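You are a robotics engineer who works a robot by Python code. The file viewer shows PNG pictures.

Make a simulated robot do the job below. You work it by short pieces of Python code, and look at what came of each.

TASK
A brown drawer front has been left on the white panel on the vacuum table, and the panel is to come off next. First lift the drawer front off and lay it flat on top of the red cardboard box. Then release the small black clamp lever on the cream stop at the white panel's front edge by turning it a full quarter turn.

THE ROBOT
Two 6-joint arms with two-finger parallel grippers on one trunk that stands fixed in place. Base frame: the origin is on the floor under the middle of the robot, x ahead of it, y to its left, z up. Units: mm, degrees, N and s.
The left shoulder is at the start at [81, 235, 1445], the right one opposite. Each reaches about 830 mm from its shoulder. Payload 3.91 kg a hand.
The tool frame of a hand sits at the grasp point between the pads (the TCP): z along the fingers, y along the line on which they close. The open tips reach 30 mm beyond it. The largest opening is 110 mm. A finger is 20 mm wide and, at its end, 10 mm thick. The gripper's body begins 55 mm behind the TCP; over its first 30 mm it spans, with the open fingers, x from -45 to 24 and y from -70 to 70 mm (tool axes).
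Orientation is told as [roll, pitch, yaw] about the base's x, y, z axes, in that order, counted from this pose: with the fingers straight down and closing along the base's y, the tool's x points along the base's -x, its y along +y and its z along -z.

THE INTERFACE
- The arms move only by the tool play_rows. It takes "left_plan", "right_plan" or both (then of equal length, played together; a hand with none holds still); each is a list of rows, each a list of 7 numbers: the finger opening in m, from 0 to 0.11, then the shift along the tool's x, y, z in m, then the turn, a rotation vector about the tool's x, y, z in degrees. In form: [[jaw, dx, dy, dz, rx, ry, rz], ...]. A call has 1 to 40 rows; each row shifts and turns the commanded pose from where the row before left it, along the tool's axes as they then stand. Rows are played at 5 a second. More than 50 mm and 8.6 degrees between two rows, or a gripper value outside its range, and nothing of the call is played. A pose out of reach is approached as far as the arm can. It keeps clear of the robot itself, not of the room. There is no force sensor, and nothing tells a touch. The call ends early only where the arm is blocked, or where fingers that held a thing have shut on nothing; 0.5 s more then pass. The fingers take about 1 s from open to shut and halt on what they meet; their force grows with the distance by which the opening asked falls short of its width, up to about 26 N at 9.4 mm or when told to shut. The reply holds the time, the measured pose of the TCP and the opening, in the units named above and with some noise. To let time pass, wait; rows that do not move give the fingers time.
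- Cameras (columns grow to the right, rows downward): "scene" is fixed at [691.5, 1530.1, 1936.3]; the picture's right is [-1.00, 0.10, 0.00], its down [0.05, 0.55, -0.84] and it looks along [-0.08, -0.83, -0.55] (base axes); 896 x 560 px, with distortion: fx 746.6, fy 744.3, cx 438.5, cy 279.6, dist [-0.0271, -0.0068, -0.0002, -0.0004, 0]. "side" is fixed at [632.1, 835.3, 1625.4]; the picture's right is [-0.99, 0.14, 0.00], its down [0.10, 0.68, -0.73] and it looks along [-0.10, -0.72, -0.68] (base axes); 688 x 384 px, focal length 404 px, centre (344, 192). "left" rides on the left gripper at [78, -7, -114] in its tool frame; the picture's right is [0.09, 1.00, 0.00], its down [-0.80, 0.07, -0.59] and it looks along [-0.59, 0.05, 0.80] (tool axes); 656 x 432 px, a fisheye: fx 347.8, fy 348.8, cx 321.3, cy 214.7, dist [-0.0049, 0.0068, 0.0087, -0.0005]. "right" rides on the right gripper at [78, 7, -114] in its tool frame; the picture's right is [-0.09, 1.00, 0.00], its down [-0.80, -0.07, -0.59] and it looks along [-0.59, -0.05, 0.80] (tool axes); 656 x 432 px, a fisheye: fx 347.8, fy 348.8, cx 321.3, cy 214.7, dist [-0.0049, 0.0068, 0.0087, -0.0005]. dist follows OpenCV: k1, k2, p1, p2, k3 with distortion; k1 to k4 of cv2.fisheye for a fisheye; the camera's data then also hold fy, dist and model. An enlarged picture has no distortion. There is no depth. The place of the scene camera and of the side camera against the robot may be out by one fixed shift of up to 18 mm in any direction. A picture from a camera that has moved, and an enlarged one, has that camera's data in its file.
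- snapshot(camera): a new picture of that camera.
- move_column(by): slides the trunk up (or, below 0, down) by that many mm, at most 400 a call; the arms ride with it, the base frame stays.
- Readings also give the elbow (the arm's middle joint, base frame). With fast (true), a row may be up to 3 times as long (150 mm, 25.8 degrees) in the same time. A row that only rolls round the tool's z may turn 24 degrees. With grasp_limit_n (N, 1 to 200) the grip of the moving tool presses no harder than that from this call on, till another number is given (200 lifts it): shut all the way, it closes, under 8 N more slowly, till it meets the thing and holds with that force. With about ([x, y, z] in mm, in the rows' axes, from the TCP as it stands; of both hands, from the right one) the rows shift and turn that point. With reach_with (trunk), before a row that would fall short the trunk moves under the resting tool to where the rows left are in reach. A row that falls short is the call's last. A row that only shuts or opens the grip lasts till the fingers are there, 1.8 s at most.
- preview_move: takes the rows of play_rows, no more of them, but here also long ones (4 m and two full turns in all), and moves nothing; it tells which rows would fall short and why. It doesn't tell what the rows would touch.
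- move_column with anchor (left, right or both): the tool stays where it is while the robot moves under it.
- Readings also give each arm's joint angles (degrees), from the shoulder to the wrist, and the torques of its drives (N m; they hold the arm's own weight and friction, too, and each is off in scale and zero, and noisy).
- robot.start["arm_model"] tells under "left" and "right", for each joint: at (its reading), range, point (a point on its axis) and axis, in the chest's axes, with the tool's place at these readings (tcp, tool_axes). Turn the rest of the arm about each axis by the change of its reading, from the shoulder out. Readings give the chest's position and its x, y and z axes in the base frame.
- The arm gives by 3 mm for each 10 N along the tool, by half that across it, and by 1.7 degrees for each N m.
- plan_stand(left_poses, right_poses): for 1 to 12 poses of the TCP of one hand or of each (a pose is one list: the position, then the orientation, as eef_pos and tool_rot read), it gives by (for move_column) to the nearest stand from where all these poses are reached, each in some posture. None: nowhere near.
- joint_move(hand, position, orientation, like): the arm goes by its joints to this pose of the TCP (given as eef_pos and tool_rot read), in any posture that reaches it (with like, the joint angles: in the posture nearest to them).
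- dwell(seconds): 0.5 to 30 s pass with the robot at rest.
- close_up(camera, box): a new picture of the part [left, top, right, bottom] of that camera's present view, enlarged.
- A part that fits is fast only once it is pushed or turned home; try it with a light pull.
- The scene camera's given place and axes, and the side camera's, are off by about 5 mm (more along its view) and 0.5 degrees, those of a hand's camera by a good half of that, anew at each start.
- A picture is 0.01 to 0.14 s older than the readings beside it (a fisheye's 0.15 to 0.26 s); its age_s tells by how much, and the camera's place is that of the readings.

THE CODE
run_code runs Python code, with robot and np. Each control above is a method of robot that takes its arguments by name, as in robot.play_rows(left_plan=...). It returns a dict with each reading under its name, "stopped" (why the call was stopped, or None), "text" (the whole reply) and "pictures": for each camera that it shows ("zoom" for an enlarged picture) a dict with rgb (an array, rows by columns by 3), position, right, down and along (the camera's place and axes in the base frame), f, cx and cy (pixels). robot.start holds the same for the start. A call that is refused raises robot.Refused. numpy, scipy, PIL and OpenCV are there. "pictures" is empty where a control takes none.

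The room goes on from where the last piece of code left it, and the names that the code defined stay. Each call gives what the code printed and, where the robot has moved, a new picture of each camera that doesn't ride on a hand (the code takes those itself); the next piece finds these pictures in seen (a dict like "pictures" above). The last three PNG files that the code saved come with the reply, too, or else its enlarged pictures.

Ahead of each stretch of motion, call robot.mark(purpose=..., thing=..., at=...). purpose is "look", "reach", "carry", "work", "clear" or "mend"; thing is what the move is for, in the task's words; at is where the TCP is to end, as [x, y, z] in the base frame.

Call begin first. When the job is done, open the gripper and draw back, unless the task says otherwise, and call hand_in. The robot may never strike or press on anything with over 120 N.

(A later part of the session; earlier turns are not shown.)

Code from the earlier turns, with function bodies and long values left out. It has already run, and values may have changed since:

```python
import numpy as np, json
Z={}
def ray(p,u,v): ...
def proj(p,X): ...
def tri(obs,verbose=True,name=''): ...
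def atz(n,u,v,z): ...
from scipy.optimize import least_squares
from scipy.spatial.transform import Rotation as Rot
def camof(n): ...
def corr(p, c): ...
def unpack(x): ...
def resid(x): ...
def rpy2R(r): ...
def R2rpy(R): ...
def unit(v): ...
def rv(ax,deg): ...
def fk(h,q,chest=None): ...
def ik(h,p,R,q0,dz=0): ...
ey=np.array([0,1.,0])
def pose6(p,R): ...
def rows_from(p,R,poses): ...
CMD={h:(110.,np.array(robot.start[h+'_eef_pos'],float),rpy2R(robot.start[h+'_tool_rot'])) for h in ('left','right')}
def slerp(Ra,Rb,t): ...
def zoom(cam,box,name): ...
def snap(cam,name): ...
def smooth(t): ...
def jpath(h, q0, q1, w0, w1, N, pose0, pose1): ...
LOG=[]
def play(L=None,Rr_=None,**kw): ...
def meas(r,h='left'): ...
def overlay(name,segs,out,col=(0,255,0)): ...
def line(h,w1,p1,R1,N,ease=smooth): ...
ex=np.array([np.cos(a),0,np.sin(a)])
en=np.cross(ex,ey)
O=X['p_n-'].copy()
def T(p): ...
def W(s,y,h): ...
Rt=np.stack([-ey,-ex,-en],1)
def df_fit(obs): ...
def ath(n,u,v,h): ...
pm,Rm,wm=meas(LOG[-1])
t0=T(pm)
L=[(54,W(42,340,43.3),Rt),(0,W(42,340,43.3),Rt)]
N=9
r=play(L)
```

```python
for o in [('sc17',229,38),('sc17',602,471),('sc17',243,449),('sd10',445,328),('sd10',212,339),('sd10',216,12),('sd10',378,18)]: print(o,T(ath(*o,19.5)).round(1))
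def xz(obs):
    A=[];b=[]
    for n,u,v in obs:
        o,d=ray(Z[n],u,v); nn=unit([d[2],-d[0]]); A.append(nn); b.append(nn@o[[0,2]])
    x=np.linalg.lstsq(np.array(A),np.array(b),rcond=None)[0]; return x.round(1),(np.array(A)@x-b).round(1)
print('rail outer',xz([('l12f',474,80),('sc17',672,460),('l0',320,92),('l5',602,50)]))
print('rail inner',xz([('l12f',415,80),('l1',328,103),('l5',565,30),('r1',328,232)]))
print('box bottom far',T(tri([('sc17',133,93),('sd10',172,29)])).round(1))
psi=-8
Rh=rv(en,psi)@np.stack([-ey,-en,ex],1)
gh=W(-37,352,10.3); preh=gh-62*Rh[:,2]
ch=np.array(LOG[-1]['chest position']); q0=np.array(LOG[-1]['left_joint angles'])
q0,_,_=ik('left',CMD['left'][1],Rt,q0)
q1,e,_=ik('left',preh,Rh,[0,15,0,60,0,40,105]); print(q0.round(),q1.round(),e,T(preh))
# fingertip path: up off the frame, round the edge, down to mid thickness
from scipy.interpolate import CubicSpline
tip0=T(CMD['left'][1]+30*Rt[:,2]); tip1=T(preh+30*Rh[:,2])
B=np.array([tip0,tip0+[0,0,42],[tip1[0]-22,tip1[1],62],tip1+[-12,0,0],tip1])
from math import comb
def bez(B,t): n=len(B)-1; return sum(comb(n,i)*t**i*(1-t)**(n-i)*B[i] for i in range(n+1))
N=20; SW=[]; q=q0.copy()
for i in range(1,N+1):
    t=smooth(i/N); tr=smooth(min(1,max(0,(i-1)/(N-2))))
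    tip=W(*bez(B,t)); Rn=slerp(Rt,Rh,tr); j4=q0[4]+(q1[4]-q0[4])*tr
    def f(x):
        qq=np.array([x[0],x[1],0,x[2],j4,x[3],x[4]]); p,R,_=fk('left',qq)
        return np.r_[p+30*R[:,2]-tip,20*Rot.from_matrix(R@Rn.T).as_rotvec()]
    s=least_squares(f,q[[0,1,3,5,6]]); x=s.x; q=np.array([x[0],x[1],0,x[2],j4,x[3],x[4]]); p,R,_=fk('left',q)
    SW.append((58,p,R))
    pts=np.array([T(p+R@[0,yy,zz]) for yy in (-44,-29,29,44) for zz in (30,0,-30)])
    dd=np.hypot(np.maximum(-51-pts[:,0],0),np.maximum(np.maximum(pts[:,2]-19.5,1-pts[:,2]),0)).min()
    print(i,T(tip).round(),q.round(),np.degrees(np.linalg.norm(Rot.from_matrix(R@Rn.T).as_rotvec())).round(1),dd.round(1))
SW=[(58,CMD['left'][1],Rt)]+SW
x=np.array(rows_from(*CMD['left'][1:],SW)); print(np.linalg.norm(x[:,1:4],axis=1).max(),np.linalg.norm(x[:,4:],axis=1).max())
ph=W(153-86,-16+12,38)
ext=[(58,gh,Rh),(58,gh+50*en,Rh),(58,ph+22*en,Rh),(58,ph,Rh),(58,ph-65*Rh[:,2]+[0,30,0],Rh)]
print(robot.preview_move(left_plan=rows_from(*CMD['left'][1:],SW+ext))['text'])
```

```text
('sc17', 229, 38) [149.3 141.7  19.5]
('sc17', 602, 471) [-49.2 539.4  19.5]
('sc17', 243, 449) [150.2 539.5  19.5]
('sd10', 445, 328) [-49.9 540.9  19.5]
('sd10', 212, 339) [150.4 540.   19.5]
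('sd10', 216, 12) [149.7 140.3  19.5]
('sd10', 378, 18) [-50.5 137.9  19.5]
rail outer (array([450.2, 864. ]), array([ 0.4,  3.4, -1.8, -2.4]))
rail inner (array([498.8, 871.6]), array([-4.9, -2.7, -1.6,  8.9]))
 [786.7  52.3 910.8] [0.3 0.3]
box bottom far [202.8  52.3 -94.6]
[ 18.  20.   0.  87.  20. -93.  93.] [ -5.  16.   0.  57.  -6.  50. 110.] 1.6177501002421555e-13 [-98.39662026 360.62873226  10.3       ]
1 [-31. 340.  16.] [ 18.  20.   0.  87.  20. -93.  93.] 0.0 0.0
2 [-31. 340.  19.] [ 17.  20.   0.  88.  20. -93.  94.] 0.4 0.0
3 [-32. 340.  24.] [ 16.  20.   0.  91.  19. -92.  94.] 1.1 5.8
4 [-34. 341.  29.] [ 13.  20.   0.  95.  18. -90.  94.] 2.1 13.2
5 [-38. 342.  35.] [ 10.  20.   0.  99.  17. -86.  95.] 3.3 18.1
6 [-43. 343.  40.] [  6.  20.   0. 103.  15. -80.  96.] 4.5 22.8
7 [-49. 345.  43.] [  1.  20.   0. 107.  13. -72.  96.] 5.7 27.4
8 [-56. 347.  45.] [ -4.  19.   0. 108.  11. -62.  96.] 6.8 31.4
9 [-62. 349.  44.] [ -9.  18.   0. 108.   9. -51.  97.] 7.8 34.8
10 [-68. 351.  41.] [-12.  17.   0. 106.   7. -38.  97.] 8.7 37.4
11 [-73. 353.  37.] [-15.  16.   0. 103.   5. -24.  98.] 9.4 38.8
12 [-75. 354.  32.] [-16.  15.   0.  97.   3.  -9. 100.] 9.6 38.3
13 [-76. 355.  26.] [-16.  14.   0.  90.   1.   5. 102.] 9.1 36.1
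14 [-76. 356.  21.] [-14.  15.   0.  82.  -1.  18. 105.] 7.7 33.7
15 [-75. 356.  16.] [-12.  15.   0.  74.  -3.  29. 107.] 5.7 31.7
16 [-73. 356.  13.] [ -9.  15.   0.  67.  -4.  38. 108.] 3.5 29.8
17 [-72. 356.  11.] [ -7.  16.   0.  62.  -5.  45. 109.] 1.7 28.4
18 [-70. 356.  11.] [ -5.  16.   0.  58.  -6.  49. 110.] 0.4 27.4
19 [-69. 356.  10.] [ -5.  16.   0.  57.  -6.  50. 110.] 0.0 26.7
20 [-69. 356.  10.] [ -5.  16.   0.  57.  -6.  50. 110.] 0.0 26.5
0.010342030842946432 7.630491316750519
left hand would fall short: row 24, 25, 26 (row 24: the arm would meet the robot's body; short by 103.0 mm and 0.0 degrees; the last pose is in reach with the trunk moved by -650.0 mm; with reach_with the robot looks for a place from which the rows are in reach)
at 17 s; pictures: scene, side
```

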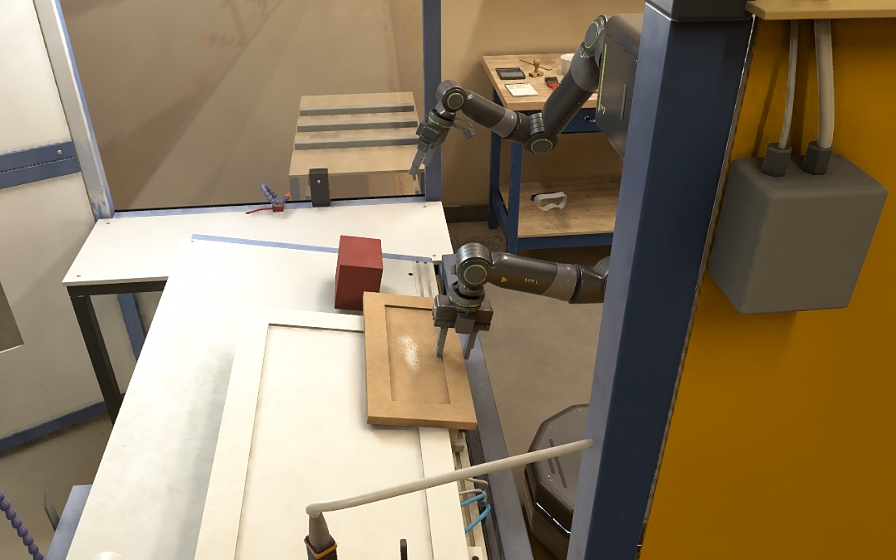

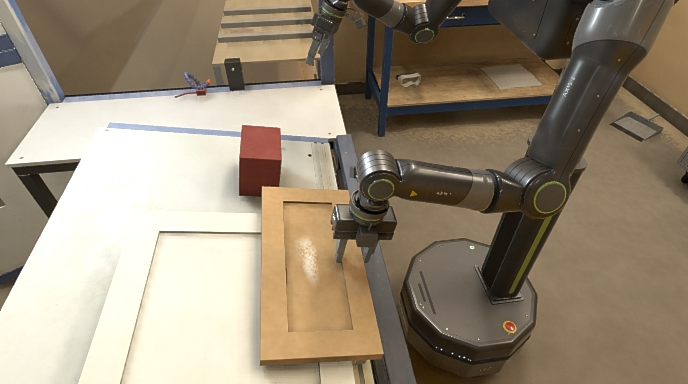

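```python
Rb=np.stack([-ey,-en,ex],1)
for yaw,dcom in ((-20,91),(-25,94),(-30,99),(-35,99),(-40,99),(-45,99),(-50,99),(-60,99),(-75,99),(-90,110)):
    R_=rv(en,yaw)@Rb; p_=W(153,-16,38)-dcom*R_[:,2]
    ext=[(58,gh,Rh),(58,gh+50*en,Rh),(58,p_+20*en,R_),(58,p_,R_),(58,p_-65*R_[:,2],R_)]
    print(yaw,T(p_).round(),ik('left',p_,R_,[24,-12,0,39,-34,39,105])[0].round(),robot.preview_move(left_plan=rows_from(*CMD['left'][1:],SW+ext))['text'][:170])
```

```text
-20 [67. 15. 38.] [ 20. -13.   0.  43. -21.  37.  94.] left hand would fall short: row 24, 25, 26 (row 24: the arm would meet the robot's body; short by 39.0 mm and 1.0 degrees; the last pose is in reach with the trunk moved 
-25 [68. 24. 38.] [ 20. -11.   0.  44. -31.  37. 104.] left hand would fall short: row 24 (row 24: the arm would meet the robot's body; short by 8.0 mm and 0.0 degrees; another posture of the arm reaches the last pose; with r
-30 [67. 34. 38.] [ 20.  -8.   0.  45. -39.  39. 113.] every row is in reach
-35 [72. 41. 38.] [ 22.  -6.   0.  43. -45.  42. 120.] every row is in reach
-40 [77. 48. 38.] [ 25.  -3.   0.  40. -49.  46. 125.] every row is in reach
-45 [83. 54. 38.] [ 28.  -1.   0.  35. -52.  51. 128.] every row is in reach
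-50 [89. 60. 38.] [ 33.   1.   0.  28. -53.  57. 129.] every row is in reach
-60 [103.  70.  38.] [ 45.   5.   0.   7. -56.  69. 126.] left hand would fall short: row 25, 26 (row 25: the arm is stretched; short by 15.0 mm and 0.0 degrees; another posture of the arm reaches the last pose; with reach_with 
-75 [127.  80.  38.] [ 49.   7.   0.   7. -69.  73. 134.] left hand would fall short: row 24, 25, 26 (row 24: joint 3 at its end (1 is at the shoulder); short by 58.0 mm and 12.0 degrees; the last pose is in reach with the trunk
-90 [153.  94.  38.] [ 53.  10.   0.   7. -79.  77. 139.] left hand would fall short: row 24, 25, 26 (row 24: the arm is stretched; short by 110.0 mm and 28.0 degrees; the last pose is in reach with the trunk moved by -300.0 mm;
at 17 s; pictures: scene, side
```

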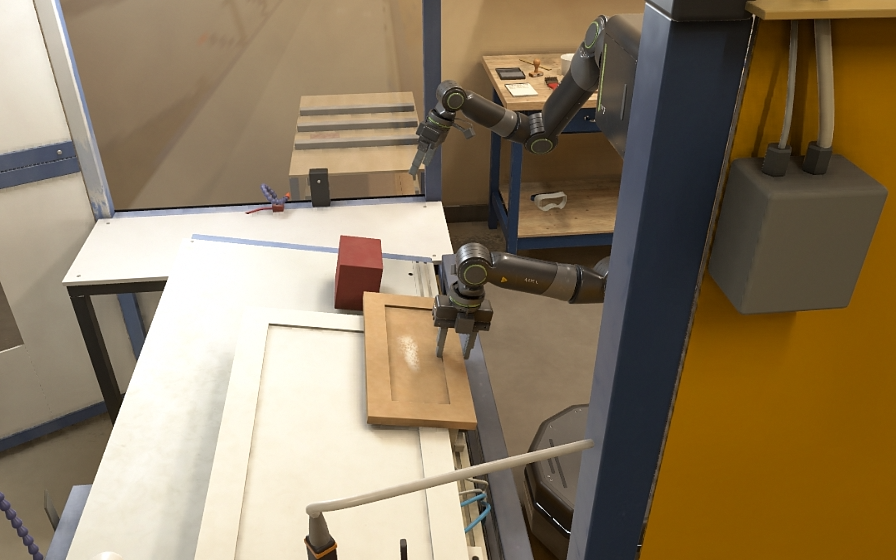

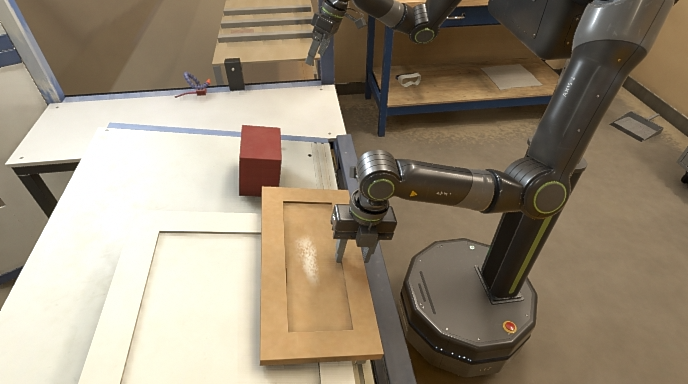

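```python
Rh=rv(en,-30)@Rb
com=W(50,340,10.3); gh=com-98*Rh[:,2]; preh=gh-68*Rh[:,2]
q1,e,_=ik('left',preh,Rh,[0,15,0,60,-20,60,120]); print(q1.round(),e,T(gh),T(preh),ik('left',gh,Rh,q1)[:2])
tip0=T(CMD['left'][1]+30*Rt[:,2]); tip1=T(preh+30*Rh[:,2])
B=np.array([tip0,tip0+[0,0,42],[tip1[0]-20,tip1[1],60],tip1+[-10,6,0],tip1])
def hand_pts(w):
    P_=[[xx,s_*yy,zz] for xx in (-10,10) for s_ in (-1,1) for zz,th in ((30,10),(10,10),(8,15),(-15,16),(-35,16),(-55,16)) for yy in (w/2,w/2+th)]
    P_+=[[xx,yy,zz] for xx in (-24,0,24) for yy in (-60,-30,0,30,60) for zz in (-55,-85,-110)]
    P_+=[[-45,yy,zz] for yy in (-18,0,18) for zz in (-58,-100)]+[[xx,yy,zz] for xx in (70,100) for yy in (-25,10) for zz in (-105,-140)]
    return np.array(P_,float)
BOXES={'df':([-50,140,1],[150,540,19.5]),'panel':([0,207,-18],[400,1000,1]),'stop':([-31,446,-95],[0,505,-8]),'lever':([-66,410,-64],[-31,484,-46])}
def clear(w,p,R,boxes=None):
    pts=np.array([T(p+R@v) for v in hand_pts(w)]); o={}
    for k,(lo,hi) in (boxes or BOXES).items(): o[k]=int(np.linalg.norm(np.maximum(np.maximum(np.array(lo)-pts,pts-np.array(hi)),0),axis=1).min())
    o['zmin']=int(min((p+R@v)[2] for v in hand_pts(w))); return o
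N=20; SW=[]; q=q0.copy()
for i in range(1,N+1):
    t=smooth(i/N); tr=smooth(min(1,max(0,(i-1)/(N-1))))
    tip=W(*bez(B,t)); Rn=slerp(Rt,Rh,tr); j4=q0[4]+(q1[4]-q0[4])*tr
    def f(x):
        qq=np.array([x[0],x[1],0,x[2],j4,x[3],x[4]]); p,R,_=fk('left',qq)
        return np.r_[p+30*R[:,2]-tip,20*Rot.from_matrix(R@Rn.T).as_rotvec()]
    s=least_squares(f,q[[0,1,3,5,6]]); x=s.x; q=np.array([x[0],x[1],0,x[2],j4,x[3],x[4]]); p,R,_=fk('left',q)
    w=58 if i<10 else 50
    SW.append((w,p,R)); print(i,T(tip).round(),q.round(),clear(w,p,R))
print(clear(50,gh,Rh))
SW=[(58,CMD['left'][1],Rt)]+SW
x=np.array(rows_from(*CMD['left'][1:],SW)); print(np.linalg.norm(x[:,1:4],axis=1).max(),np.linalg.norm(x[:,4:],axis=1).max())
ph=W(152,-16,38)-98*Rh[:,2]
ext=[(58,gh,Rh),(58,gh+50*en,Rh),(58,ph+25*en,Rh),(58,ph,Rh),(58,ph-70*Rh[:,2],Rh)]
print(robot.preview_move(left_plan=rows_from(*CMD['left'][1:],SW+ext))['text'])
```

```text
[ 10.  28.   0.  26. -24.  80. 125.] 1.0756329631103884e-12 [-34.87048957 389.          10.3       ] [-93.76021703 423.          10.3       ] (array([ 15.7550392 ,  25.13179739,   0.        ,  25.45579017,
       -26.54460333,  73.98966499, 125.57167734]), np.float64(2.8099701235779e-12))
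1 [-31. 340.  16.] [ 18.  20.   0.  87.  20. -93.  93.] {'df': 0, 'panel': 14, 'stop': 98, 'lever': 85, 'zmin': 968}
2 [-31. 340.  19.] [ 17.  20.   0.  88.  19. -94.  93.] {'df': 0, 'panel': 18, 'stop': 99, 'lever': 87, 'zmin': 971}
3 [-32. 341.  24.] [ 16.  20.   0.  91.  18. -93.  93.] {'df': 5, 'panel': 24, 'stop': 100, 'lever': 89, 'zmin': 974}
4 [-34. 344.  29.] [ 14.  20.   0.  94.  17. -91.  93.] {'df': 12, 'panel': 31, 'stop': 101, 'lever': 90, 'zmin': 976}
5 [-38. 348.  35.] [ 11.  20.   0.  98.  15. -87.  93.] {'df': 18, 'panel': 39, 'stop': 101, 'lever': 90, 'zmin': 978}
6 [-42. 354.  40.] [  7.  20.   0. 102.  12. -82.  93.] {'df': 23, 'panel': 47, 'stop': 98, 'lever': 88, 'zmin': 978}
7 [-48. 362.  43.] [  2.  20.   0. 106.   9. -75.  94.] {'df': 27, 'panel': 55, 'stop': 94, 'lever': 85, 'zmin': 976}
8 [-55. 371.  44.] [ -3.  20.   0. 107.   6. -64.  95.] {'df': 31, 'panel': 62, 'stop': 89, 'lever': 80, 'zmin': 972}
9 [-61. 380.  43.] [ -8.  20.   0. 107.   3. -51.  97.] {'df': 33, 'panel': 68, 'stop': 83, 'lever': 74, 'zmin': 966}
10 [-66. 388.  41.] [-12.  20.   0. 104.  -0. -35. 102.] {'df': 32, 'panel': 74, 'stop': 76, 'lever': 68, 'zmin': 962}
11 [-70. 396.  36.] [-15.  21.   0.  97.  -4. -14. 108.] {'df': 33, 'panel': 78, 'stop': 70, 'lever': 59, 'zmin': 955}
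12 [-73. 402.  31.] [-15.  22.   0.  87.  -7.   6. 115.] {'df': 32, 'panel': 82, 'stop': 63, 'lever': 49, 'zmin': 939}
13 [-74. 406.  25.] [-13.  24.   0.  77. -11.  24. 121.] {'df': 29, 'panel': 79, 'stop': 57, 'lever': 41, 'zmin': 923}
14 [-74. 408.  20.] [ -9.  25.   0.  67. -14.  38. 125.] {'df': 27, 'panel': 76, 'stop': 53, 'lever': 34, 'zmin': 911}
15 [-73. 409.  16.] [ -5.  26.   0.  58. -17.  48. 128.] {'df': 25, 'panel': 73, 'stop': 50, 'lever': 28, 'zmin': 901}
16 [-72. 410.  13.] [ -2.  27.   0.  50. -19.  58. 128.] {'df': 24, 'panel': 70, 'stop': 47, 'lever': 24, 'zmin': 893}
17 [-70. 409.  11.] [  2.  28.   0.  42. -21.  65. 128.] {'df': 21, 'panel': 67, 'stop': 45, 'lever': 22, 'zmin': 887}
18 [-69. 409.  11.] [  6.  28.   0.  35. -23.  72. 127.] {'df': 20, 'panel': 65, 'stop': 44, 'lever': 21, 'zmin': 883}
19 [-68. 408.  10.] [  9.  28.   0.  29. -24.  77. 126.] {'df': 20, 'panel': 63, 'stop': 43, 'lever': 21, 'zmin': 881}
20 [-68. 408.  10.] [ 10.  28.   0.  26. -24.  80. 125.] {'df': 20, 'panel': 62, 'stop': 43, 'lever': 21, 'zmin': 879}
{'df': 12, 'panel': 3, 'stop': 31, 'lever': 4, 'zmin': 890}
0.014605801163365852 11.368342954037495
every row is in reach
at 17 s; pictures: scene, side
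```

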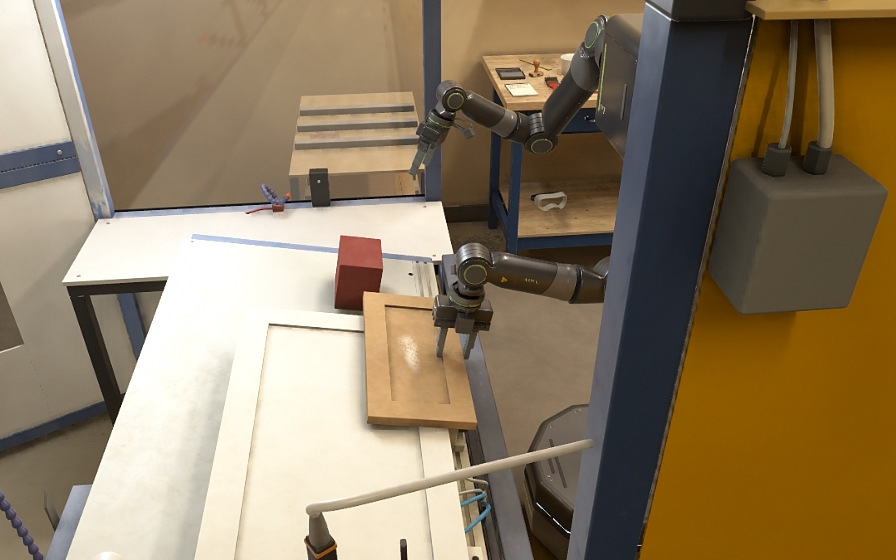

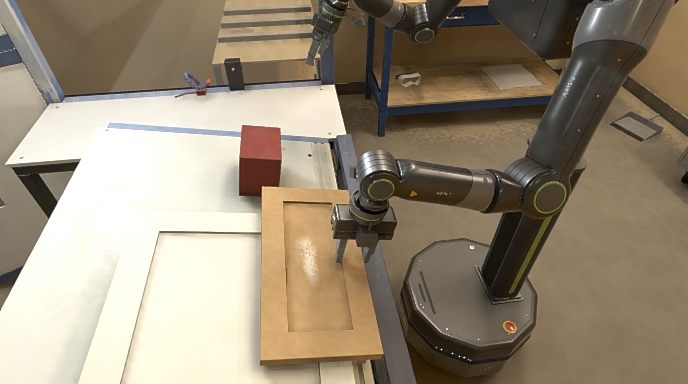

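```python
Rh=rv(en,-27)@Rb
gh=com-96.5*Rh[:,2]+[0,-2,0]; preh=gh-66*Rh[:,2]
q1,e,_=ik('left',preh,Rh,[0,15,0,60,-20,60,120])
tip1=T(preh+30*Rh[:,2])
B=np.array([tip0,tip0+[0,0,44],[tip1[0]-22,tip1[1],62],tip1+[-12,6,0],tip1])
def trap(t,a=0.25):
    t=min(1,max(0,t)); v=1/(1-a)
    return v*t*t/(2*a) if t<a else 1-v*(1-t)**2/(2*a) if t>1-a else v*(t-a/2)
N=24; SW=[]; q=q0.copy()
for i in range(1,N+1):
    t=trap(i/N,0.15); tr=trap((i-1)/(N-1))
    tip=W(*bez(B,t)); Rn=slerp(Rt,Rh,tr); j4=q0[4]+(q1[4]-q0[4])*tr; j5=q0[5]+(q1[5]-q0[5])*tr
    def f(x):
        qq=np.array([x[0],x[1],0,x[2],j4,j5,x[3]]); p,R,_=fk('left',qq)
        return np.r_[p+30*R[:,2]-tip,5*Rot.from_matrix(R@Rn.T).as_rotvec()]
    s=least_squares(f,q[[0,1,3,6]]); x=s.x; q=np.array([x[0],x[1],0,x[2],j4,j5,x[3]]); p,R,_=fk('left',q)
    SW.append((56,p,R)); print(i,T(tip).round(),q.round(),clear(56,p,R))
print(clear(56,gh,Rh),T(gh))
SW=[(56,CMD['left'][1],Rt)]+SW
x=np.array(rows_from(*CMD['left'][1:],SW)); mx=np.linalg.norm(x[:,4:],axis=1).max(); print(mx)
Rp=rv(en,-29.5)@Rb
rel=Rh.T@(com-gh); ph=W(152,-14,38)-Rp@rel
ext=[(56,gh,Rh),(56,gh+50*en,Rh),(56,ph+25*en,Rp),(56,ph,Rp),(56,ph-70*Rp[:,2],Rp)]
pv=robot.preview_move(left_plan=rows_from(*CMD['left'][1:],SW+ext))['text']; print(pv)
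if 'every row' in pv and mx<8.5:
    robot.mark(purpose='reach',thing='brown drawer front',at=[float(v) for v in gh])
    r=play(SW); print(T(meas(r)[0]),T(preh))
    snap('left','l13f'); zoom('scene',[400,310,580,450],'sc18'); zoom('side',[250,180,480,384],'sd11')
```

```text
1 [-31. 340.  15.] [ 18.  20.   0.  87.  20. -93.  93.] {'df': 0, 'panel': 14, 'stop': 98, 'lever': 85, 'zmin': 968}
2 [-31. 340.  19.] [ 16.  20.   0.  89.  20. -92.  94.] {'df': 0, 'panel': 19, 'stop': 99, 'lever': 87, 'zmin': 970}
3 [-32. 341.  24.] [ 14.  20.   0.  93.  19. -90.  94.] {'df': 7, 'panel': 26, 'stop': 101, 'lever': 88, 'zmin': 973}
4 [-35. 344.  30.] [ 11.  21.   0.  97.  18. -86.  94.] {'df': 13, 'panel': 35, 'stop': 102, 'lever': 89, 'zmin': 975}
5 [-38. 347.  36.] [  7.  21.   0. 101.  16. -80.  94.] {'df': 16, 'panel': 43, 'stop': 101, 'lever': 88, 'zmin': 976}
6 [-42. 351.  40.] [  2.  21.   0. 104.  15. -72.  95.] {'df': 19, 'panel': 51, 'stop': 98, 'lever': 86, 'zmin': 975}
7 [-46. 356.  43.] [ -2.  21.   0. 106.  12. -63.  95.] {'df': 22, 'panel': 59, 'stop': 95, 'lever': 83, 'zmin': 974}
8 [-51. 361.  45.] [ -6.  20.   0. 107.  10. -54.  95.] {'df': 24, 'panel': 65, 'stop': 92, 'lever': 79, 'zmin': 971}
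9 [-56. 366.  46.] [ -9.  20.   0. 106.   8. -44.  97.] {'df': 26, 'panel': 71, 'stop': 88, 'lever': 76, 'zmin': 969}
10 [-60. 372.  45.] [-12.  20.   0. 105.   5. -34.  98.] {'df': 28, 'panel': 75, 'stop': 85, 'lever': 72, 'zmin': 965}
11 [-64. 377.  44.] [-14.  19.   0. 102.   3. -25. 101.] {'df': 30, 'panel': 79, 'stop': 82, 'lever': 67, 'zmin': 962}
12 [-68. 381.  42.] [-15.  19.   0.  99.   0. -15. 104.] {'df': 31, 'panel': 82, 'stop': 78, 'lever': 62, 'zmin': 958}
13 [-71. 386.  39.] [-16.  20.   0.  95.  -2.  -5. 107.] {'df': 32, 'panel': 83, 'stop': 75, 'lever': 57, 'zmin': 954}
14 [-73. 390.  36.] [-15.  20.   0.  90.  -4.   4. 111.] {'df': 33, 'panel': 83, 'stop': 71, 'lever': 52, 'zmin': 943}
15 [-75. 393.  32.] [-15.  21.   0.  84.  -7.  14. 115.] {'df': 33, 'panel': 83, 'stop': 68, 'lever': 47, 'zmin': 933}
16 [-76. 396.  28.] [-13.  22.   0.  78.  -9.  24. 119.] {'df': 31, 'panel': 81, 'stop': 64, 'lever': 41, 'zmin': 924}
17 [-76. 398.  24.] [-11.  24.   0.  71. -12.  33. 122.] {'df': 29, 'panel': 79, 'stop': 61, 'lever': 36, 'zmin': 915}
18 [-75. 399.  20.] [ -8.  25.   0.  64. -14.  43. 125.] {'df': 28, 'panel': 77, 'stop': 59, 'lever': 30, 'zmin': 904}
19 [-74. 400.  16.] [ -5.  25.   0.  56. -16.  52. 126.] {'df': 27, 'panel': 74, 'stop': 56, 'lever': 25, 'zmin': 895}
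20 [-73. 400.  13.] [ -1.  26.   0.  49. -18.  60. 126.] {'df': 26, 'panel': 70, 'stop': 54, 'lever': 21, 'zmin': 888}
21 [-71. 399.  11.] [  2.  26.   0.  43. -20.  65. 126.] {'df': 25, 'panel': 67, 'stop': 52, 'lever': 19, 'zmin': 883}
22 [-69. 399.  11.] [  4.  26.   0.  38. -21.  70. 125.] {'df': 23, 'panel': 65, 'stop': 51, 'lever': 18, 'zmin': 881}
23 [-68. 398.  10.] [  5.  26.   0.  35. -21.  72. 125.] {'df': 23, 'panel': 64, 'stop': 50, 'lever': 18, 'zmin': 879}
24 [-68. 398.  10.] [  6.  27.   0.  34. -22.  73. 125.] {'df': 23, 'panel': 63, 'stop': 50, 'lever': 18, 'zmin': 879}
{'df': 17, 'panel': 4, 'stop': 36, 'lever': 8, 'zmin': 890} [-35.98212958 381.81008322  10.3       ]
6.965951742861708
every row is in reach
t: 23.2
left_eef_pos: [478.0, 414.1, 958.0]
left_tool_rot: [-99.5, -4.7, 63.4]
left_width: 56.1
left_joint angles: [5.6, 26.7, 0.0, 35.2, -21.5, 72.8, 125.1]
left_joint torques: [6.44, 9.59, 0.08, 4.21, 0.63, 0.82, -0.02]
left_elbow: [133.2, 388.7, 1134.9]
right_eef_pos: [539.4, -330.7, 1112.6]
right_tool_rot: [11.5, -21.0, -26.5]
right_width: 110.3
right_joint angles: [17.3, 26.1, 0.0, 106.5, 26.3, -97.7, 36.0]
right_joint torques: [8.8, 6.86, -0.37, 3.54, 0.04, 0.3, 0.15]
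right_elbow: [206.5, -382.8, 1151.8]
left joints allow a turn about the tool's z of: [290.0, -40.0]
trunk travel left (down, up): [-940.0, 0.0]
chest position: [3.6, -0.4, 1444.5]
chest axes: [[1.0, 0.0, -0.0031], [0.0, 1.0, -0.0004], [0.0031, 0.0004, 1.0]]
stopped None cmd [474.9 411.8 958.6] [-99.6  -4.8  63.4]
[-91.84976781 414.1          9.10329766] [-94.78856018 411.77345621  10.3       ]
at 23 s; pictures: scene, side, l13f.png, sc18.png, sd11.png
```

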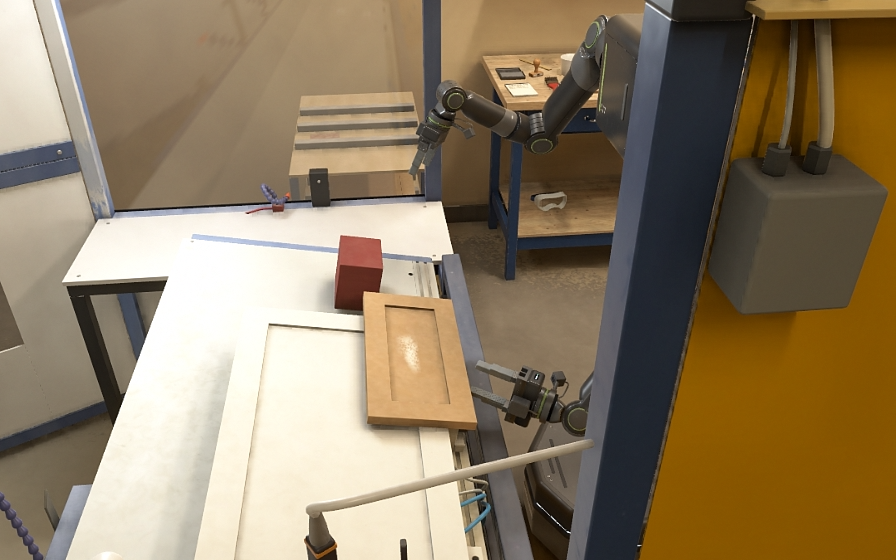

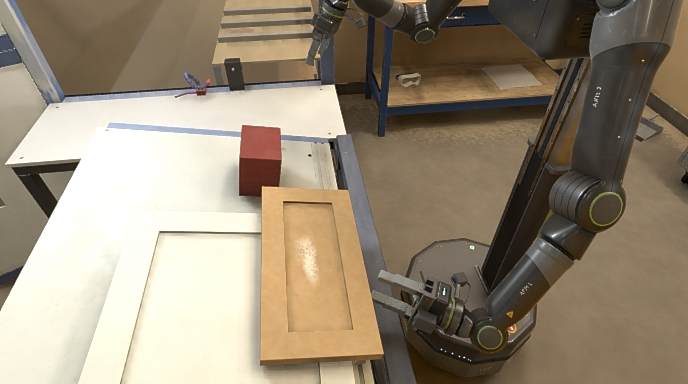

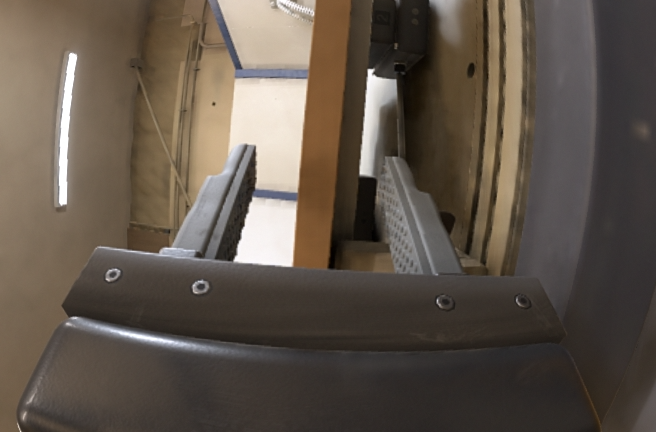

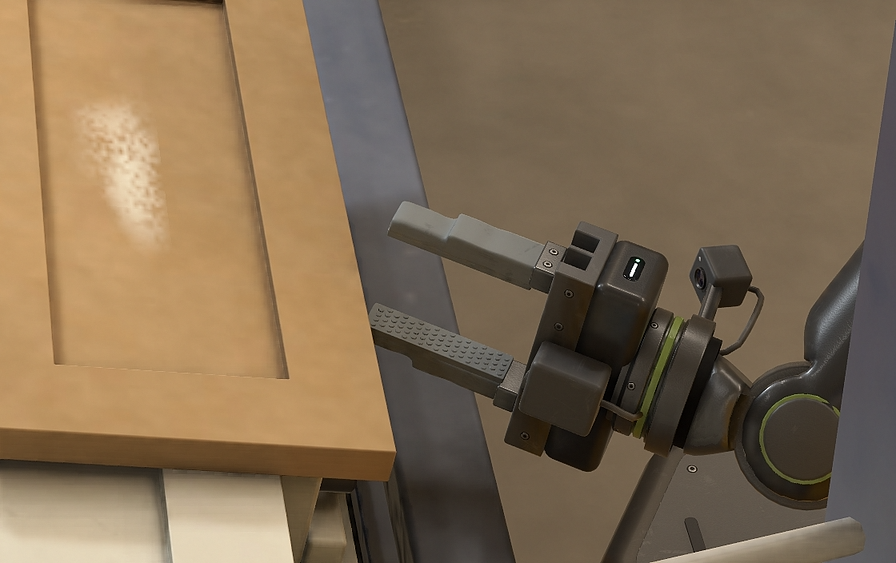

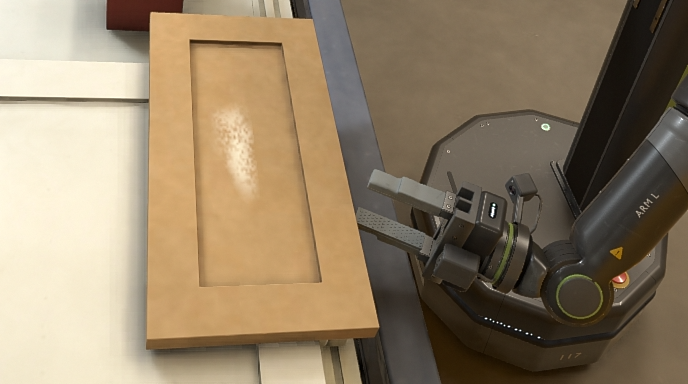

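```python
pm,Rm,wm=meas(LOG[-1]); CMD['left']=(56,pm,slerp(CMD['left'][2],Rm,0.5))
print('df corner',T(ath('sc18',396,450,19.5)).round(1),T(ath('sd11',379,328,19.5)).round(1),T(ath('sd11',312,18,19.5)).round(1))
print('tip model',T(pm+Rm@[-10,-29,30]).round(1),T(tri([('sc18',388,233),('sd11',367,187)])).round(1))
def ats(n,u,v,s):
    o,d=ray(Z[n],u,v); return o+d*(s-(o-O)@ex)/(d@ex)
print([T(ats('l13f',u,v,-50)).round(1) for u,v in ((303,120),(341,120),(296,220),(332,220))])
L=line('left',44,gh,Rh,7); L=[(44,p,R) for w,p,R in L]+[(44,gh,Rh),(0,gh,Rh)]
r=play(L); print(T(meas(r)[0]),T(gh))
snap('left','l14f'); zoom('scene',[350,280,560,450],'sc19'); zoom('side',[250,180,480,384],'sd12')
```

```text
df corner [-50.1 538.8  19.5] [-49.8 540.9  19.5] [-50.4 137.9  19.5]
 [501.8 406.7 993. ] [0.1 0.1]
tip model [-60.5 409.4  38.1] [-62.  406.7  39. ]
[array([-50. , 376.3,  18.9]), array([-5.000e+01,  3.745e+02, -2.000e-01]), array([-50. , 427.3,  18.3]), array([-5.000e+01,  4.258e+02, -1.000e-01])]
t: 26.5
left_eef_pos: [532.6, 379.9, 970.8]
left_tool_rot: [-99.3, -4.6, 63.4]
left_width: 19.0
left_joint angles: [10.0, 23.9, 0.0, 37.4, -24.3, 65.7, 126.2]
left_joint torques: [11.89, 9.44, -0.11, 8.51, 1.34, 1.86, 0.02]
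left_elbow: [164.3, 374.6, 1133.6]
right_eef_pos: [539.8, -329.2, 1112.3]
right_tool_rot: [11.5, -21.0, -26.5]
right_width: 110.3
right_joint angles: [17.3, 26.1, 0.0, 106.6, 26.4, -97.7, 36.1]
right_joint torques: [7.68, 7.38, -0.16, 4.07, 0.13, 0.27, 0.13]
right_elbow: [207.1, -381.7, 1150.1]
left joints allow a turn about the tool's z of: [290.0, -40.0]
trunk travel left (down, up): [-940.0, 0.0]
chest position: [5.9, 2.3, 1444.2]
chest axes: [[1.0, 0.0001, -0.004], [-0.0001, 1.0, -0.0009], [0.004, 0.0009, 1.0]]
stopped None cmd [532.7 381.8 969.5] [-99.6  -4.8  63.4]
[-35.82257644 379.9         11.54334426] [-35.98212958 381.81008322  10.3       ]
at 27 s; pictures: scene, side, l14f.png, sc19.png, sd12.png
```

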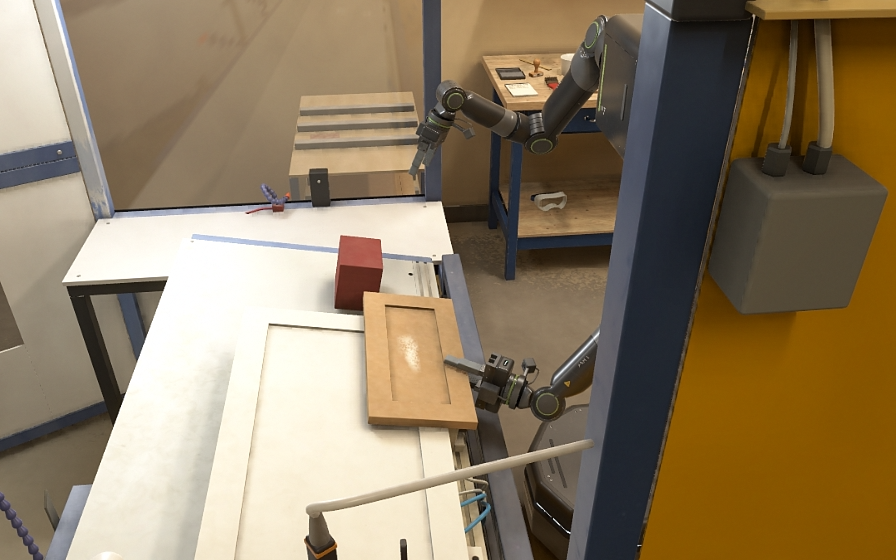

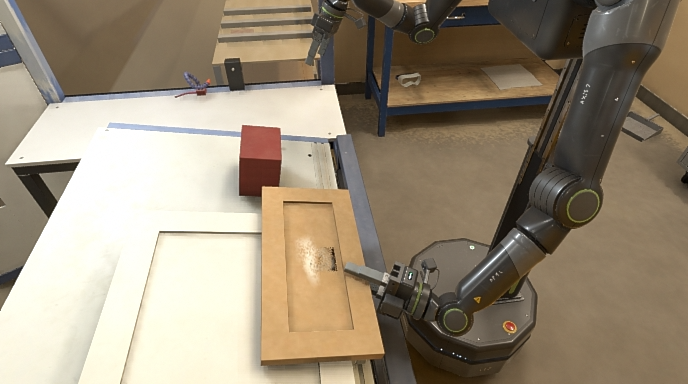

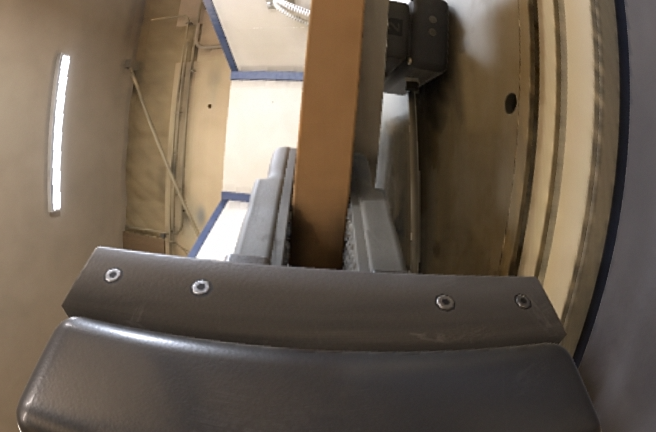

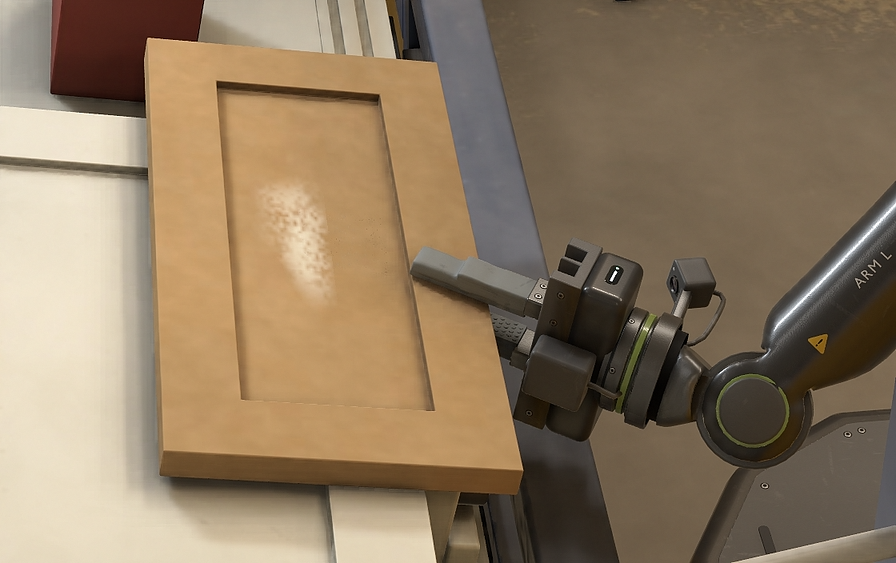

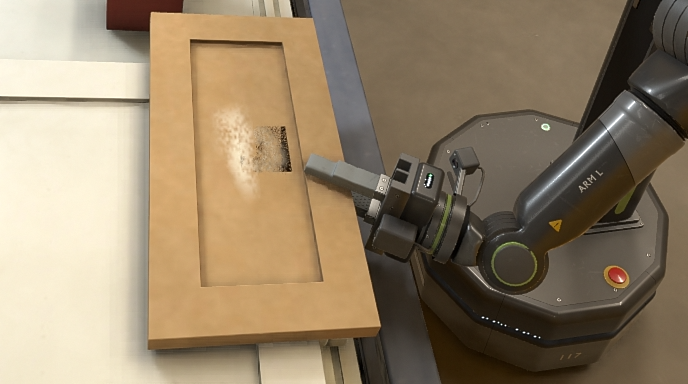

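```python
robot.mark(purpose='carry',thing='brown drawer front',at=[float(v) for v in ph])
tilt=lambda R,d: rv(R[:,0],d)@R
print((tilt(Rh,1.2)[:,2]-Rh[:,2])@en)
r=play(line('left',0,gh+24*en-2*ex,tilt(Rh,1.2),6)); print(T(meas(r)[0]))
snap('left','l15f'); zoom('scene',[350,270,560,440],'sc20'); zoom('side',[250,170,480,374],'sd13')
```

```text
0.020942419883356957
t: 28.9
left_eef_pos: [526.1, 380.6, 991.6]
left_tool_rot: [-100.4, -4.5, 63.4]
left_width: 19.0
left_joint angles: [5.7, 25.0, 0.0, 47.7, -23.5, 61.3, 128.7]
left_joint torques: [12.04, 8.79, 0.37, 9.87, 2.22, 2.47, 0.06]
left_elbow: [132.4, 382.7, 1130.5]
right_eef_pos: [539.9, -329.1, 1112.2]
right_tool_rot: [11.5, -21.0, -26.5]
right_width: 110.3
right_joint angles: [17.2, 26.1, 0.0, 106.7, 26.4, -97.7, 36.1]
right_joint torques: [7.96, 7.62, 0.1, 3.49, -0.03, 0.39, 0.15]
right_elbow: [207.1, -381.7, 1150.1]
left joints allow a turn about the tool's z of: [300.0, -40.0]
trunk travel left (down, up): [-940.0, 0.0]
chest position: [5.8, 2.1, 1445.5]
chest axes: [[1.0, 0.0, -0.0044], [0.0, 1.0, -0.0009], [0.0044, 0.0009, 1.0]]
stopped None cmd [526.3 381.8 992.8] [-100.8   -4.8   63.4]
[-38.34769401 380.6         33.18852343]
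at 29 s; pictures: scene, side, l15f.png, sc20.png, sd13.png
```

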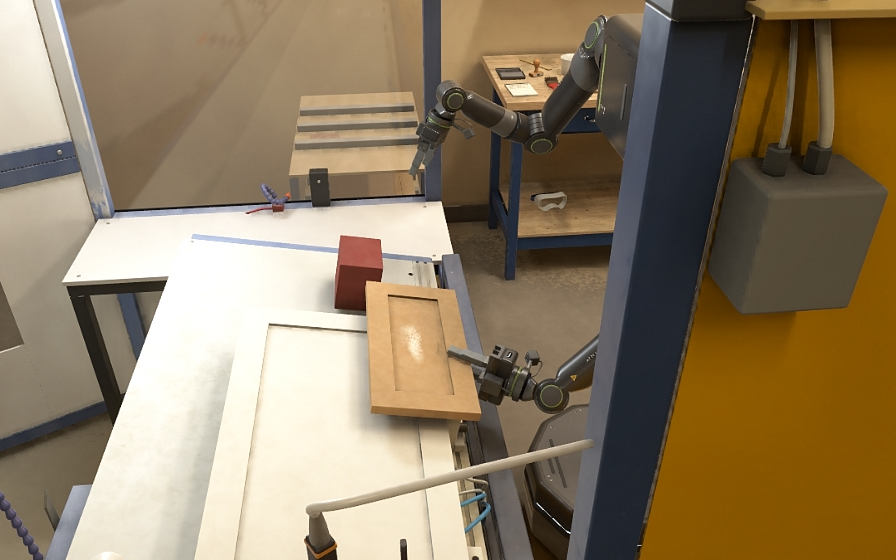

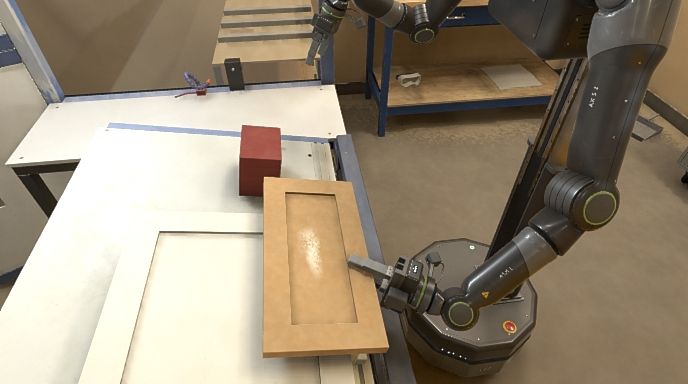

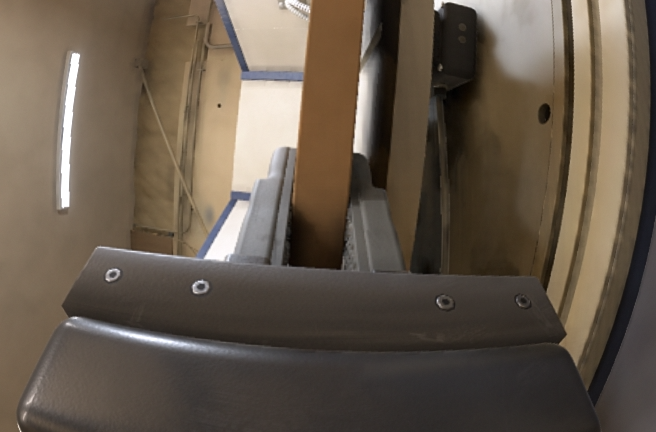

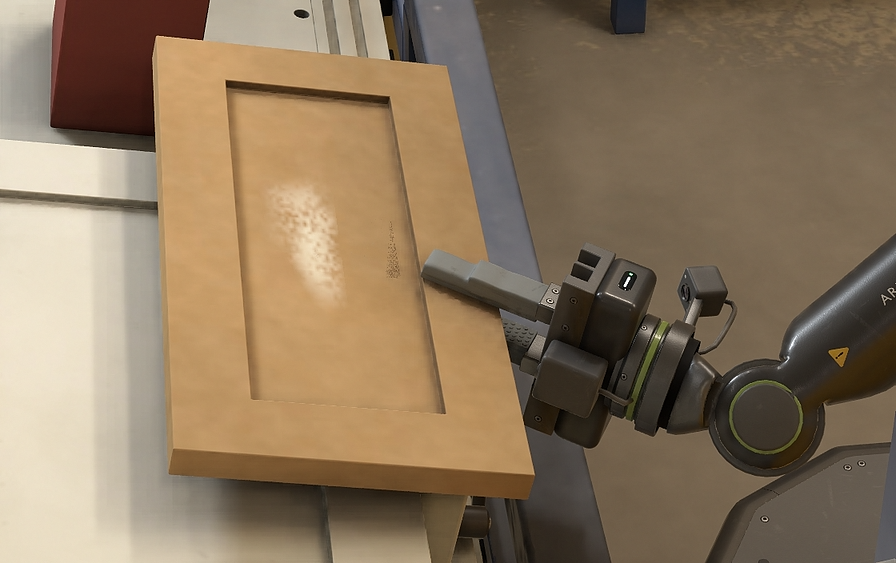

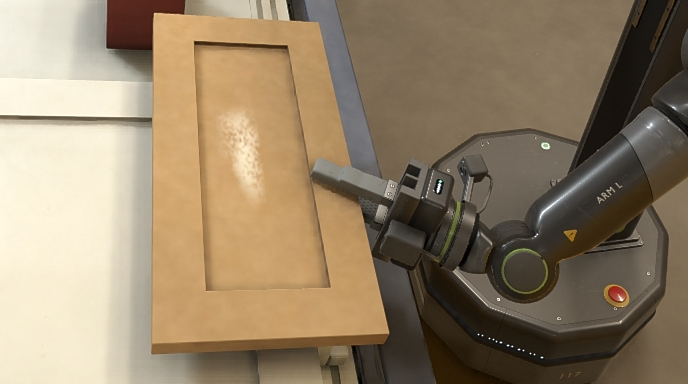

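```python
RT=np.stack([ex,ey,en],1)
LOC={'n-':[-100,-200,9],'f-':[100,-200,9],'n+':[-100,200,9],'f+':[100,200,9],'bn+':[-100,200,-9.5],'bf+':[100,200,-9.5],'in-':[-55,-155,9],'if-':[55,-155,9],'in+':[-55,155,9],'if+':[55,155,9]}
def rigid(obs,c0):
    def f(x):
        R=RT@Rot.from_rotvec(np.radians(x[3:])).as_matrix(); c=W(*x[:3])
        return np.concatenate([proj(Z[n],c+R@LOC[k])[0]-[u,v] for k in obs for n,u,v in obs[k]])
    s=least_squares(f,np.r_[c0,0,0,0]); print('centre (table)',s.x[:3].round(1),'rot',s.x[3:].round(2),'rms',np.sqrt(np.mean(s.fun**2)).round(2))
    return W(*s.x[:3]),RT@Rot.from_rotvec(np.radians(s.x[3:])).as_matrix()
rigid({'n-':[('sd11',312,18)],'f-':[('sc17',229,38),('sd11',150,12)],'n+':[('sc17',602,471),('sd11',379,328)],'f+':[('sc17',243,449),('sd11',146,339)],'if-':[('sc17',298,81),('sd11',190,39)],'in+':[('sc17',515,411),('sd11',322,282)],'if+':[('sc17',321,400),('sd11',199,286)]},[50,340,10])
cD,RD=rigid({'n-':[('sc20',447,66),('sd13',319,22)],'f-':[('sc20',156,36),('sd13',154,13)],'n+':[('sc20',534,474),('sd13',389,334)],'f+':[('sc20',172,448),('sd13',152,344)],'in-':[('sc20',390,96),('sd13',288,46)],'if-':[('sc20',225,80),('sd13',194,41)],'in+':[('sc20',446,414),('sd13',331,288)],'if+':[('sc20',250,399),('sd13',206,291)]},[50,340,30])
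print([T(cD+RD@(np.array(LOC[k])-[0,0,18])).round() for k in ('n-','f-','n+','f+')])
w0,p0,Rs=CMD['left']
relp=RD.T@(p0-cD); relR=RD.T@Rs
RDt=rv(en,-2.5)@RT; cDt=W(152,-15,29.1+9.3)
Rp=RDt@relR; ph=cDt+RDt@relp; print(T(ph),R2rpy(Rp),'tip corners',[T(ph+Rp@[xx,10,30]).round(1) for xx in (-10,10)])
t0=T(p0); t1=T(ph)+[0,0,12]
B=np.array([t0,t0+[0,0,45],[t0[0]+40,t0[1]-60,72],[t1[0],t1[1]+110,66],[t1[0],t1[1],66],t1])
N=24; CA=[]
for i in range(1,N+1):
    t=trap(i/N,0.2); p=W(*bez(B,t)); R=slerp(Rs,Rp,smooth(min(1,2*t))); CA.append((0,p,R))
    Rd=R@relR.T; c=p-Rd@relp
    print(i,T(p).round(),[T(c+Rd@(np.array(LOC[k])-[0,0,18])).round() for k in ('f-',)],clear(19,p,R,{'panel':BOXES['panel'],'stop':BOXES['stop'],'box':([103,-86,-95],[203,53,29])}))
print(robot.preview_move(left_plan=rows_from(p0,Rs,CA+[(0,ph,Rp),(44,ph-70*Rp[:,2],Rp)]))['text'])
```

```text
centre (table) [ 49.7 340.4  10.7] rot [ 0.03  0.35 -0.17] rms 0.63
centre (table) [ 47.1 341.3  37. ] rot [-0.45 -0.45 -0.11] rms 0.54
[array([-53., 141.,  29.]), array([147., 141.,  30.]), array([-52., 541.,  26.]), array([148., 541.,  27.])]
[68.65139647 29.02863586 36.68754908] [-99.94742231  -5.42729033  61.0645912 ] tip corners [array([99.8, 23. , 27. ]), array([90. ,  5.6, 27. ])]
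1 [-38. 382.  36.] [array([147., 141.,  32.])] {'panel': 16, 'stop': 44, 'box': 328, 'zmin': 912}
2 [-38. 382.  39.] [array([147., 141.,  35.])] {'panel': 20, 'stop': 46, 'box': 327, 'zmin': 916}
3 [-37. 380.  44.] [array([147., 139.,  40.])] {'panel': 24, 'stop': 47, 'box': 326, 'zmin': 921}
4 [-35. 377.  50.] [array([149., 136.,  46.])] {'panel': 30, 'stop': 47, 'box': 322, 'zmin': 927}
5 [-31. 370.  56.] [array([152., 128.,  52.])] {'panel': 36, 'stop': 47, 'box': 314, 'zmin': 934}
6 [-25. 358.  61.] [array([156., 115.,  56.])] {'panel': 38, 'stop': 52, 'box': 301, 'zmin': 940}
7 [-18. 343.  65.] [array([162.,  98.,  59.])] {'panel': 39, 'stop': 62, 'box': 284, 'zmin': 945}
8 [-10. 324.  67.] [array([169.,  78.,  61.])] {'panel': 41, 'stop': 74, 'box': 264, 'zmin': 949}
9 [ -1. 301.  68.] [array([176.,  55.,  62.])] {'panel': 37, 'stop': 88, 'box': 240, 'zmin': 952}
10 [  9. 277.  69.] [array([185.,  29.,  62.])] {'panel': 27, 'stop': 103, 'box': 213, 'zmin': 955}
11 [ 19. 249.  69.] [array([193.,   2.,  62.])] {'panel': 18, 'stop': 123, 'box': 185, 'zmin': 957}
12 [ 28. 221.  68.] [array([202., -27.,  61.])] {'panel': 10, 'stop': 148, 'box': 155, 'zmin': 958}
13 [ 37. 192.  68.] [array([211., -56.,  60.])] {'panel': 6, 'stop': 175, 'box': 125, 'zmin': 959}
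14 [ 45. 163.  67.] [array([219., -85.,  59.])] {'panel': 5, 'stop': 202, 'box': 95, 'zmin': 959}
15 [ 52. 135.  65.] [array([ 226., -113.,   58.])] {'panel': 14, 'stop': 229, 'box': 67, 'zmin': 959}
16 [ 57. 109.  64.] [array([ 232., -140.,   57.])] {'panel': 35, 'stop': 254, 'box': 43, 'zmin': 959}
17 [62. 85. 62.] [array([ 236., -163.,   55.])] {'panel': 52, 'stop': 277, 'box': 25, 'zmin': 958}
18 [65. 64. 60.] [array([ 240., -184.,   53.])] {'panel': 67, 'stop': 297, 'box': 14, 'zmin': 957}
19 [67. 48. 58.] [array([ 242., -200.,   50.])] {'panel': 80, 'stop': 313, 'box': 10, 'zmin': 955}
20 [68. 37. 55.] [array([ 243., -211.,   48.])] {'panel': 88, 'stop': 323, 'box': 7, 'zmin': 952}
21 [69. 32. 53.] [array([ 243., -217.,   45.])] {'panel': 93, 'stop': 328, 'box': 5, 'zmin': 950}
22 [69. 30. 50.] [array([ 243., -219.,   43.])] {'panel': 94, 'stop': 330, 'box': 3, 'zmin': 948}
23 [69. 29. 49.] [array([ 243., -219.,   42.])] {'panel': 94, 'stop': 330, 'box': 3, 'zmin': 947}
24 [69. 29. 49.] [array([ 243., -219.,   41.])] {'panel': 94, 'stop': 330, 'box': 3, 'zmin': 946}
every row is in reach
at 29 s; pictures: scene, side
```

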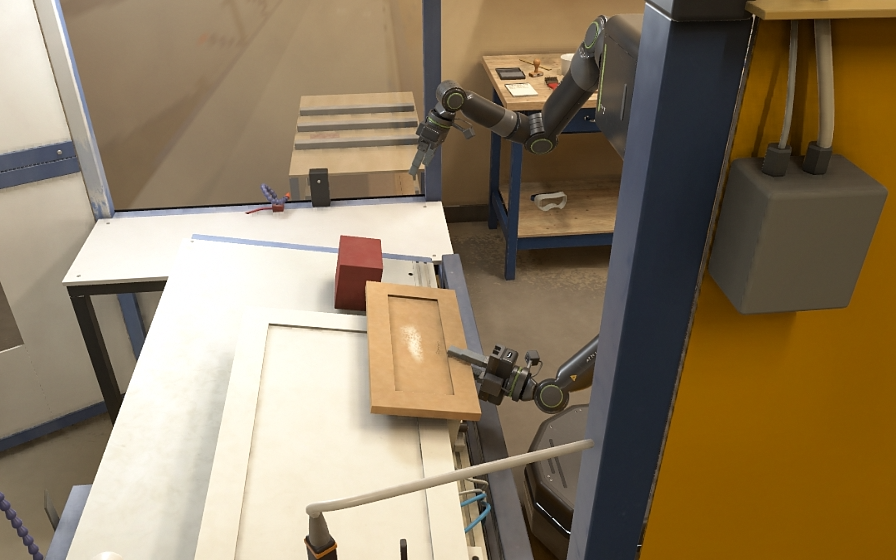

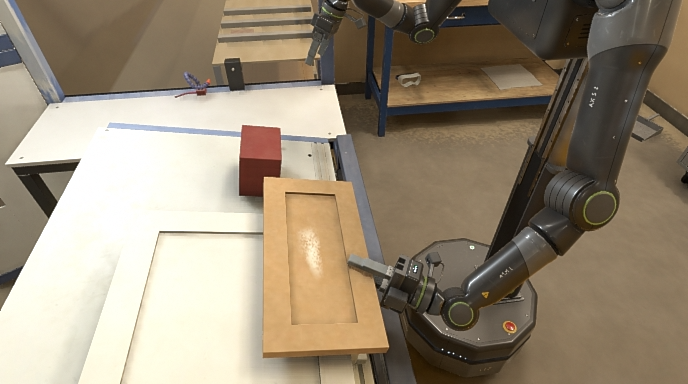

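```python
t1=T(ph)+[-4,0,14]
B=np.array([t0,t0+[0,-5,52],[t0[0],t0[1]-110,95],[t1[0]-45,t1[1]+110,95],[t1[0],t1[1]+5,72],t1])
N=24; CA=[]; cl=[]
for i in range(1,N+1):
    t=trap(i/N,0.2); p=W(*bez(B,t)); R=slerp(Rs,Rp,smooth(min(1,2*t))); CA.append((0,p,R))
    cl.append(list(clear(19,p,R,{'panel':BOXES['panel'],'stop':BOXES['stop'],'box':([103,-86,-95],[203,53,29])}).values()))
print(np.min(cl,0))
pv=robot.preview_move(left_plan=rows_from(p0,Rs,CA+[(0,ph,Rp),(44,ph-70*Rp[:,2],Rp)]))['text']; print(pv)
if 'every row' in pv and np.min(cl,0)[0]>14:
    robot.mark(purpose='carry',thing='brown drawer front',at=[float(v) for v in ph])
    r=play(CA); print(T(meas(r)[0]),t1)
    snap('left','l16f'); zoom('scene',[290,195,500,330],'sc21'); zoom('side',[190,90,380,220],'sd14')
```

```text
[ 17  45   7 912]
every row is in reach
t: 34.7
left_eef_pos: [624.4, 28.0, 1029.7]
left_tool_rot: [-99.9, -5.6, 61.1]
left_width: 19.0
left_joint angles: [16.8, -9.6, 0.0, 52.7, -43.6, 36.3, 116.7]
left_joint torques: [15.93, -5.58, -0.11, 11.9, 1.07, 2.81, 0.06]
left_elbow: [197.1, 171.3, 1120.1]
right_eef_pos: [539.3, -331.8, 1112.0]
right_tool_rot: [11.6, -20.9, -26.5]
right_width: 110.3
right_joint angles: [17.1, 26.1, 0.0, 106.9, 26.3, -97.8, 36.2]
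right_joint torques: [7.91, 7.34, -0.3, 4.15, 0.01, 0.42, 0.1]
right_elbow: [206.0, -382.1, 1150.9]
left joints allow a turn about the tool's z of: [290.0, -50.0]
trunk travel left (down, up): [-940.0, 0.0]
chest position: [7.3, -1.5, 1444.6]
chest axes: [[1.0, 0.0, -0.0049], [0.0, 1.0, 0.0012], [0.0049, -0.0012, 1.0]]
stopped None cmd [ 624.1   29.  1027.9] [-99.9  -5.4  61.1]
[65.31704193 28.         52.37504268] [64.65139647 29.02863586 50.68754908]
at 35 s; pictures: scene, side, l16f.png, sc21.png, sd14.png
```

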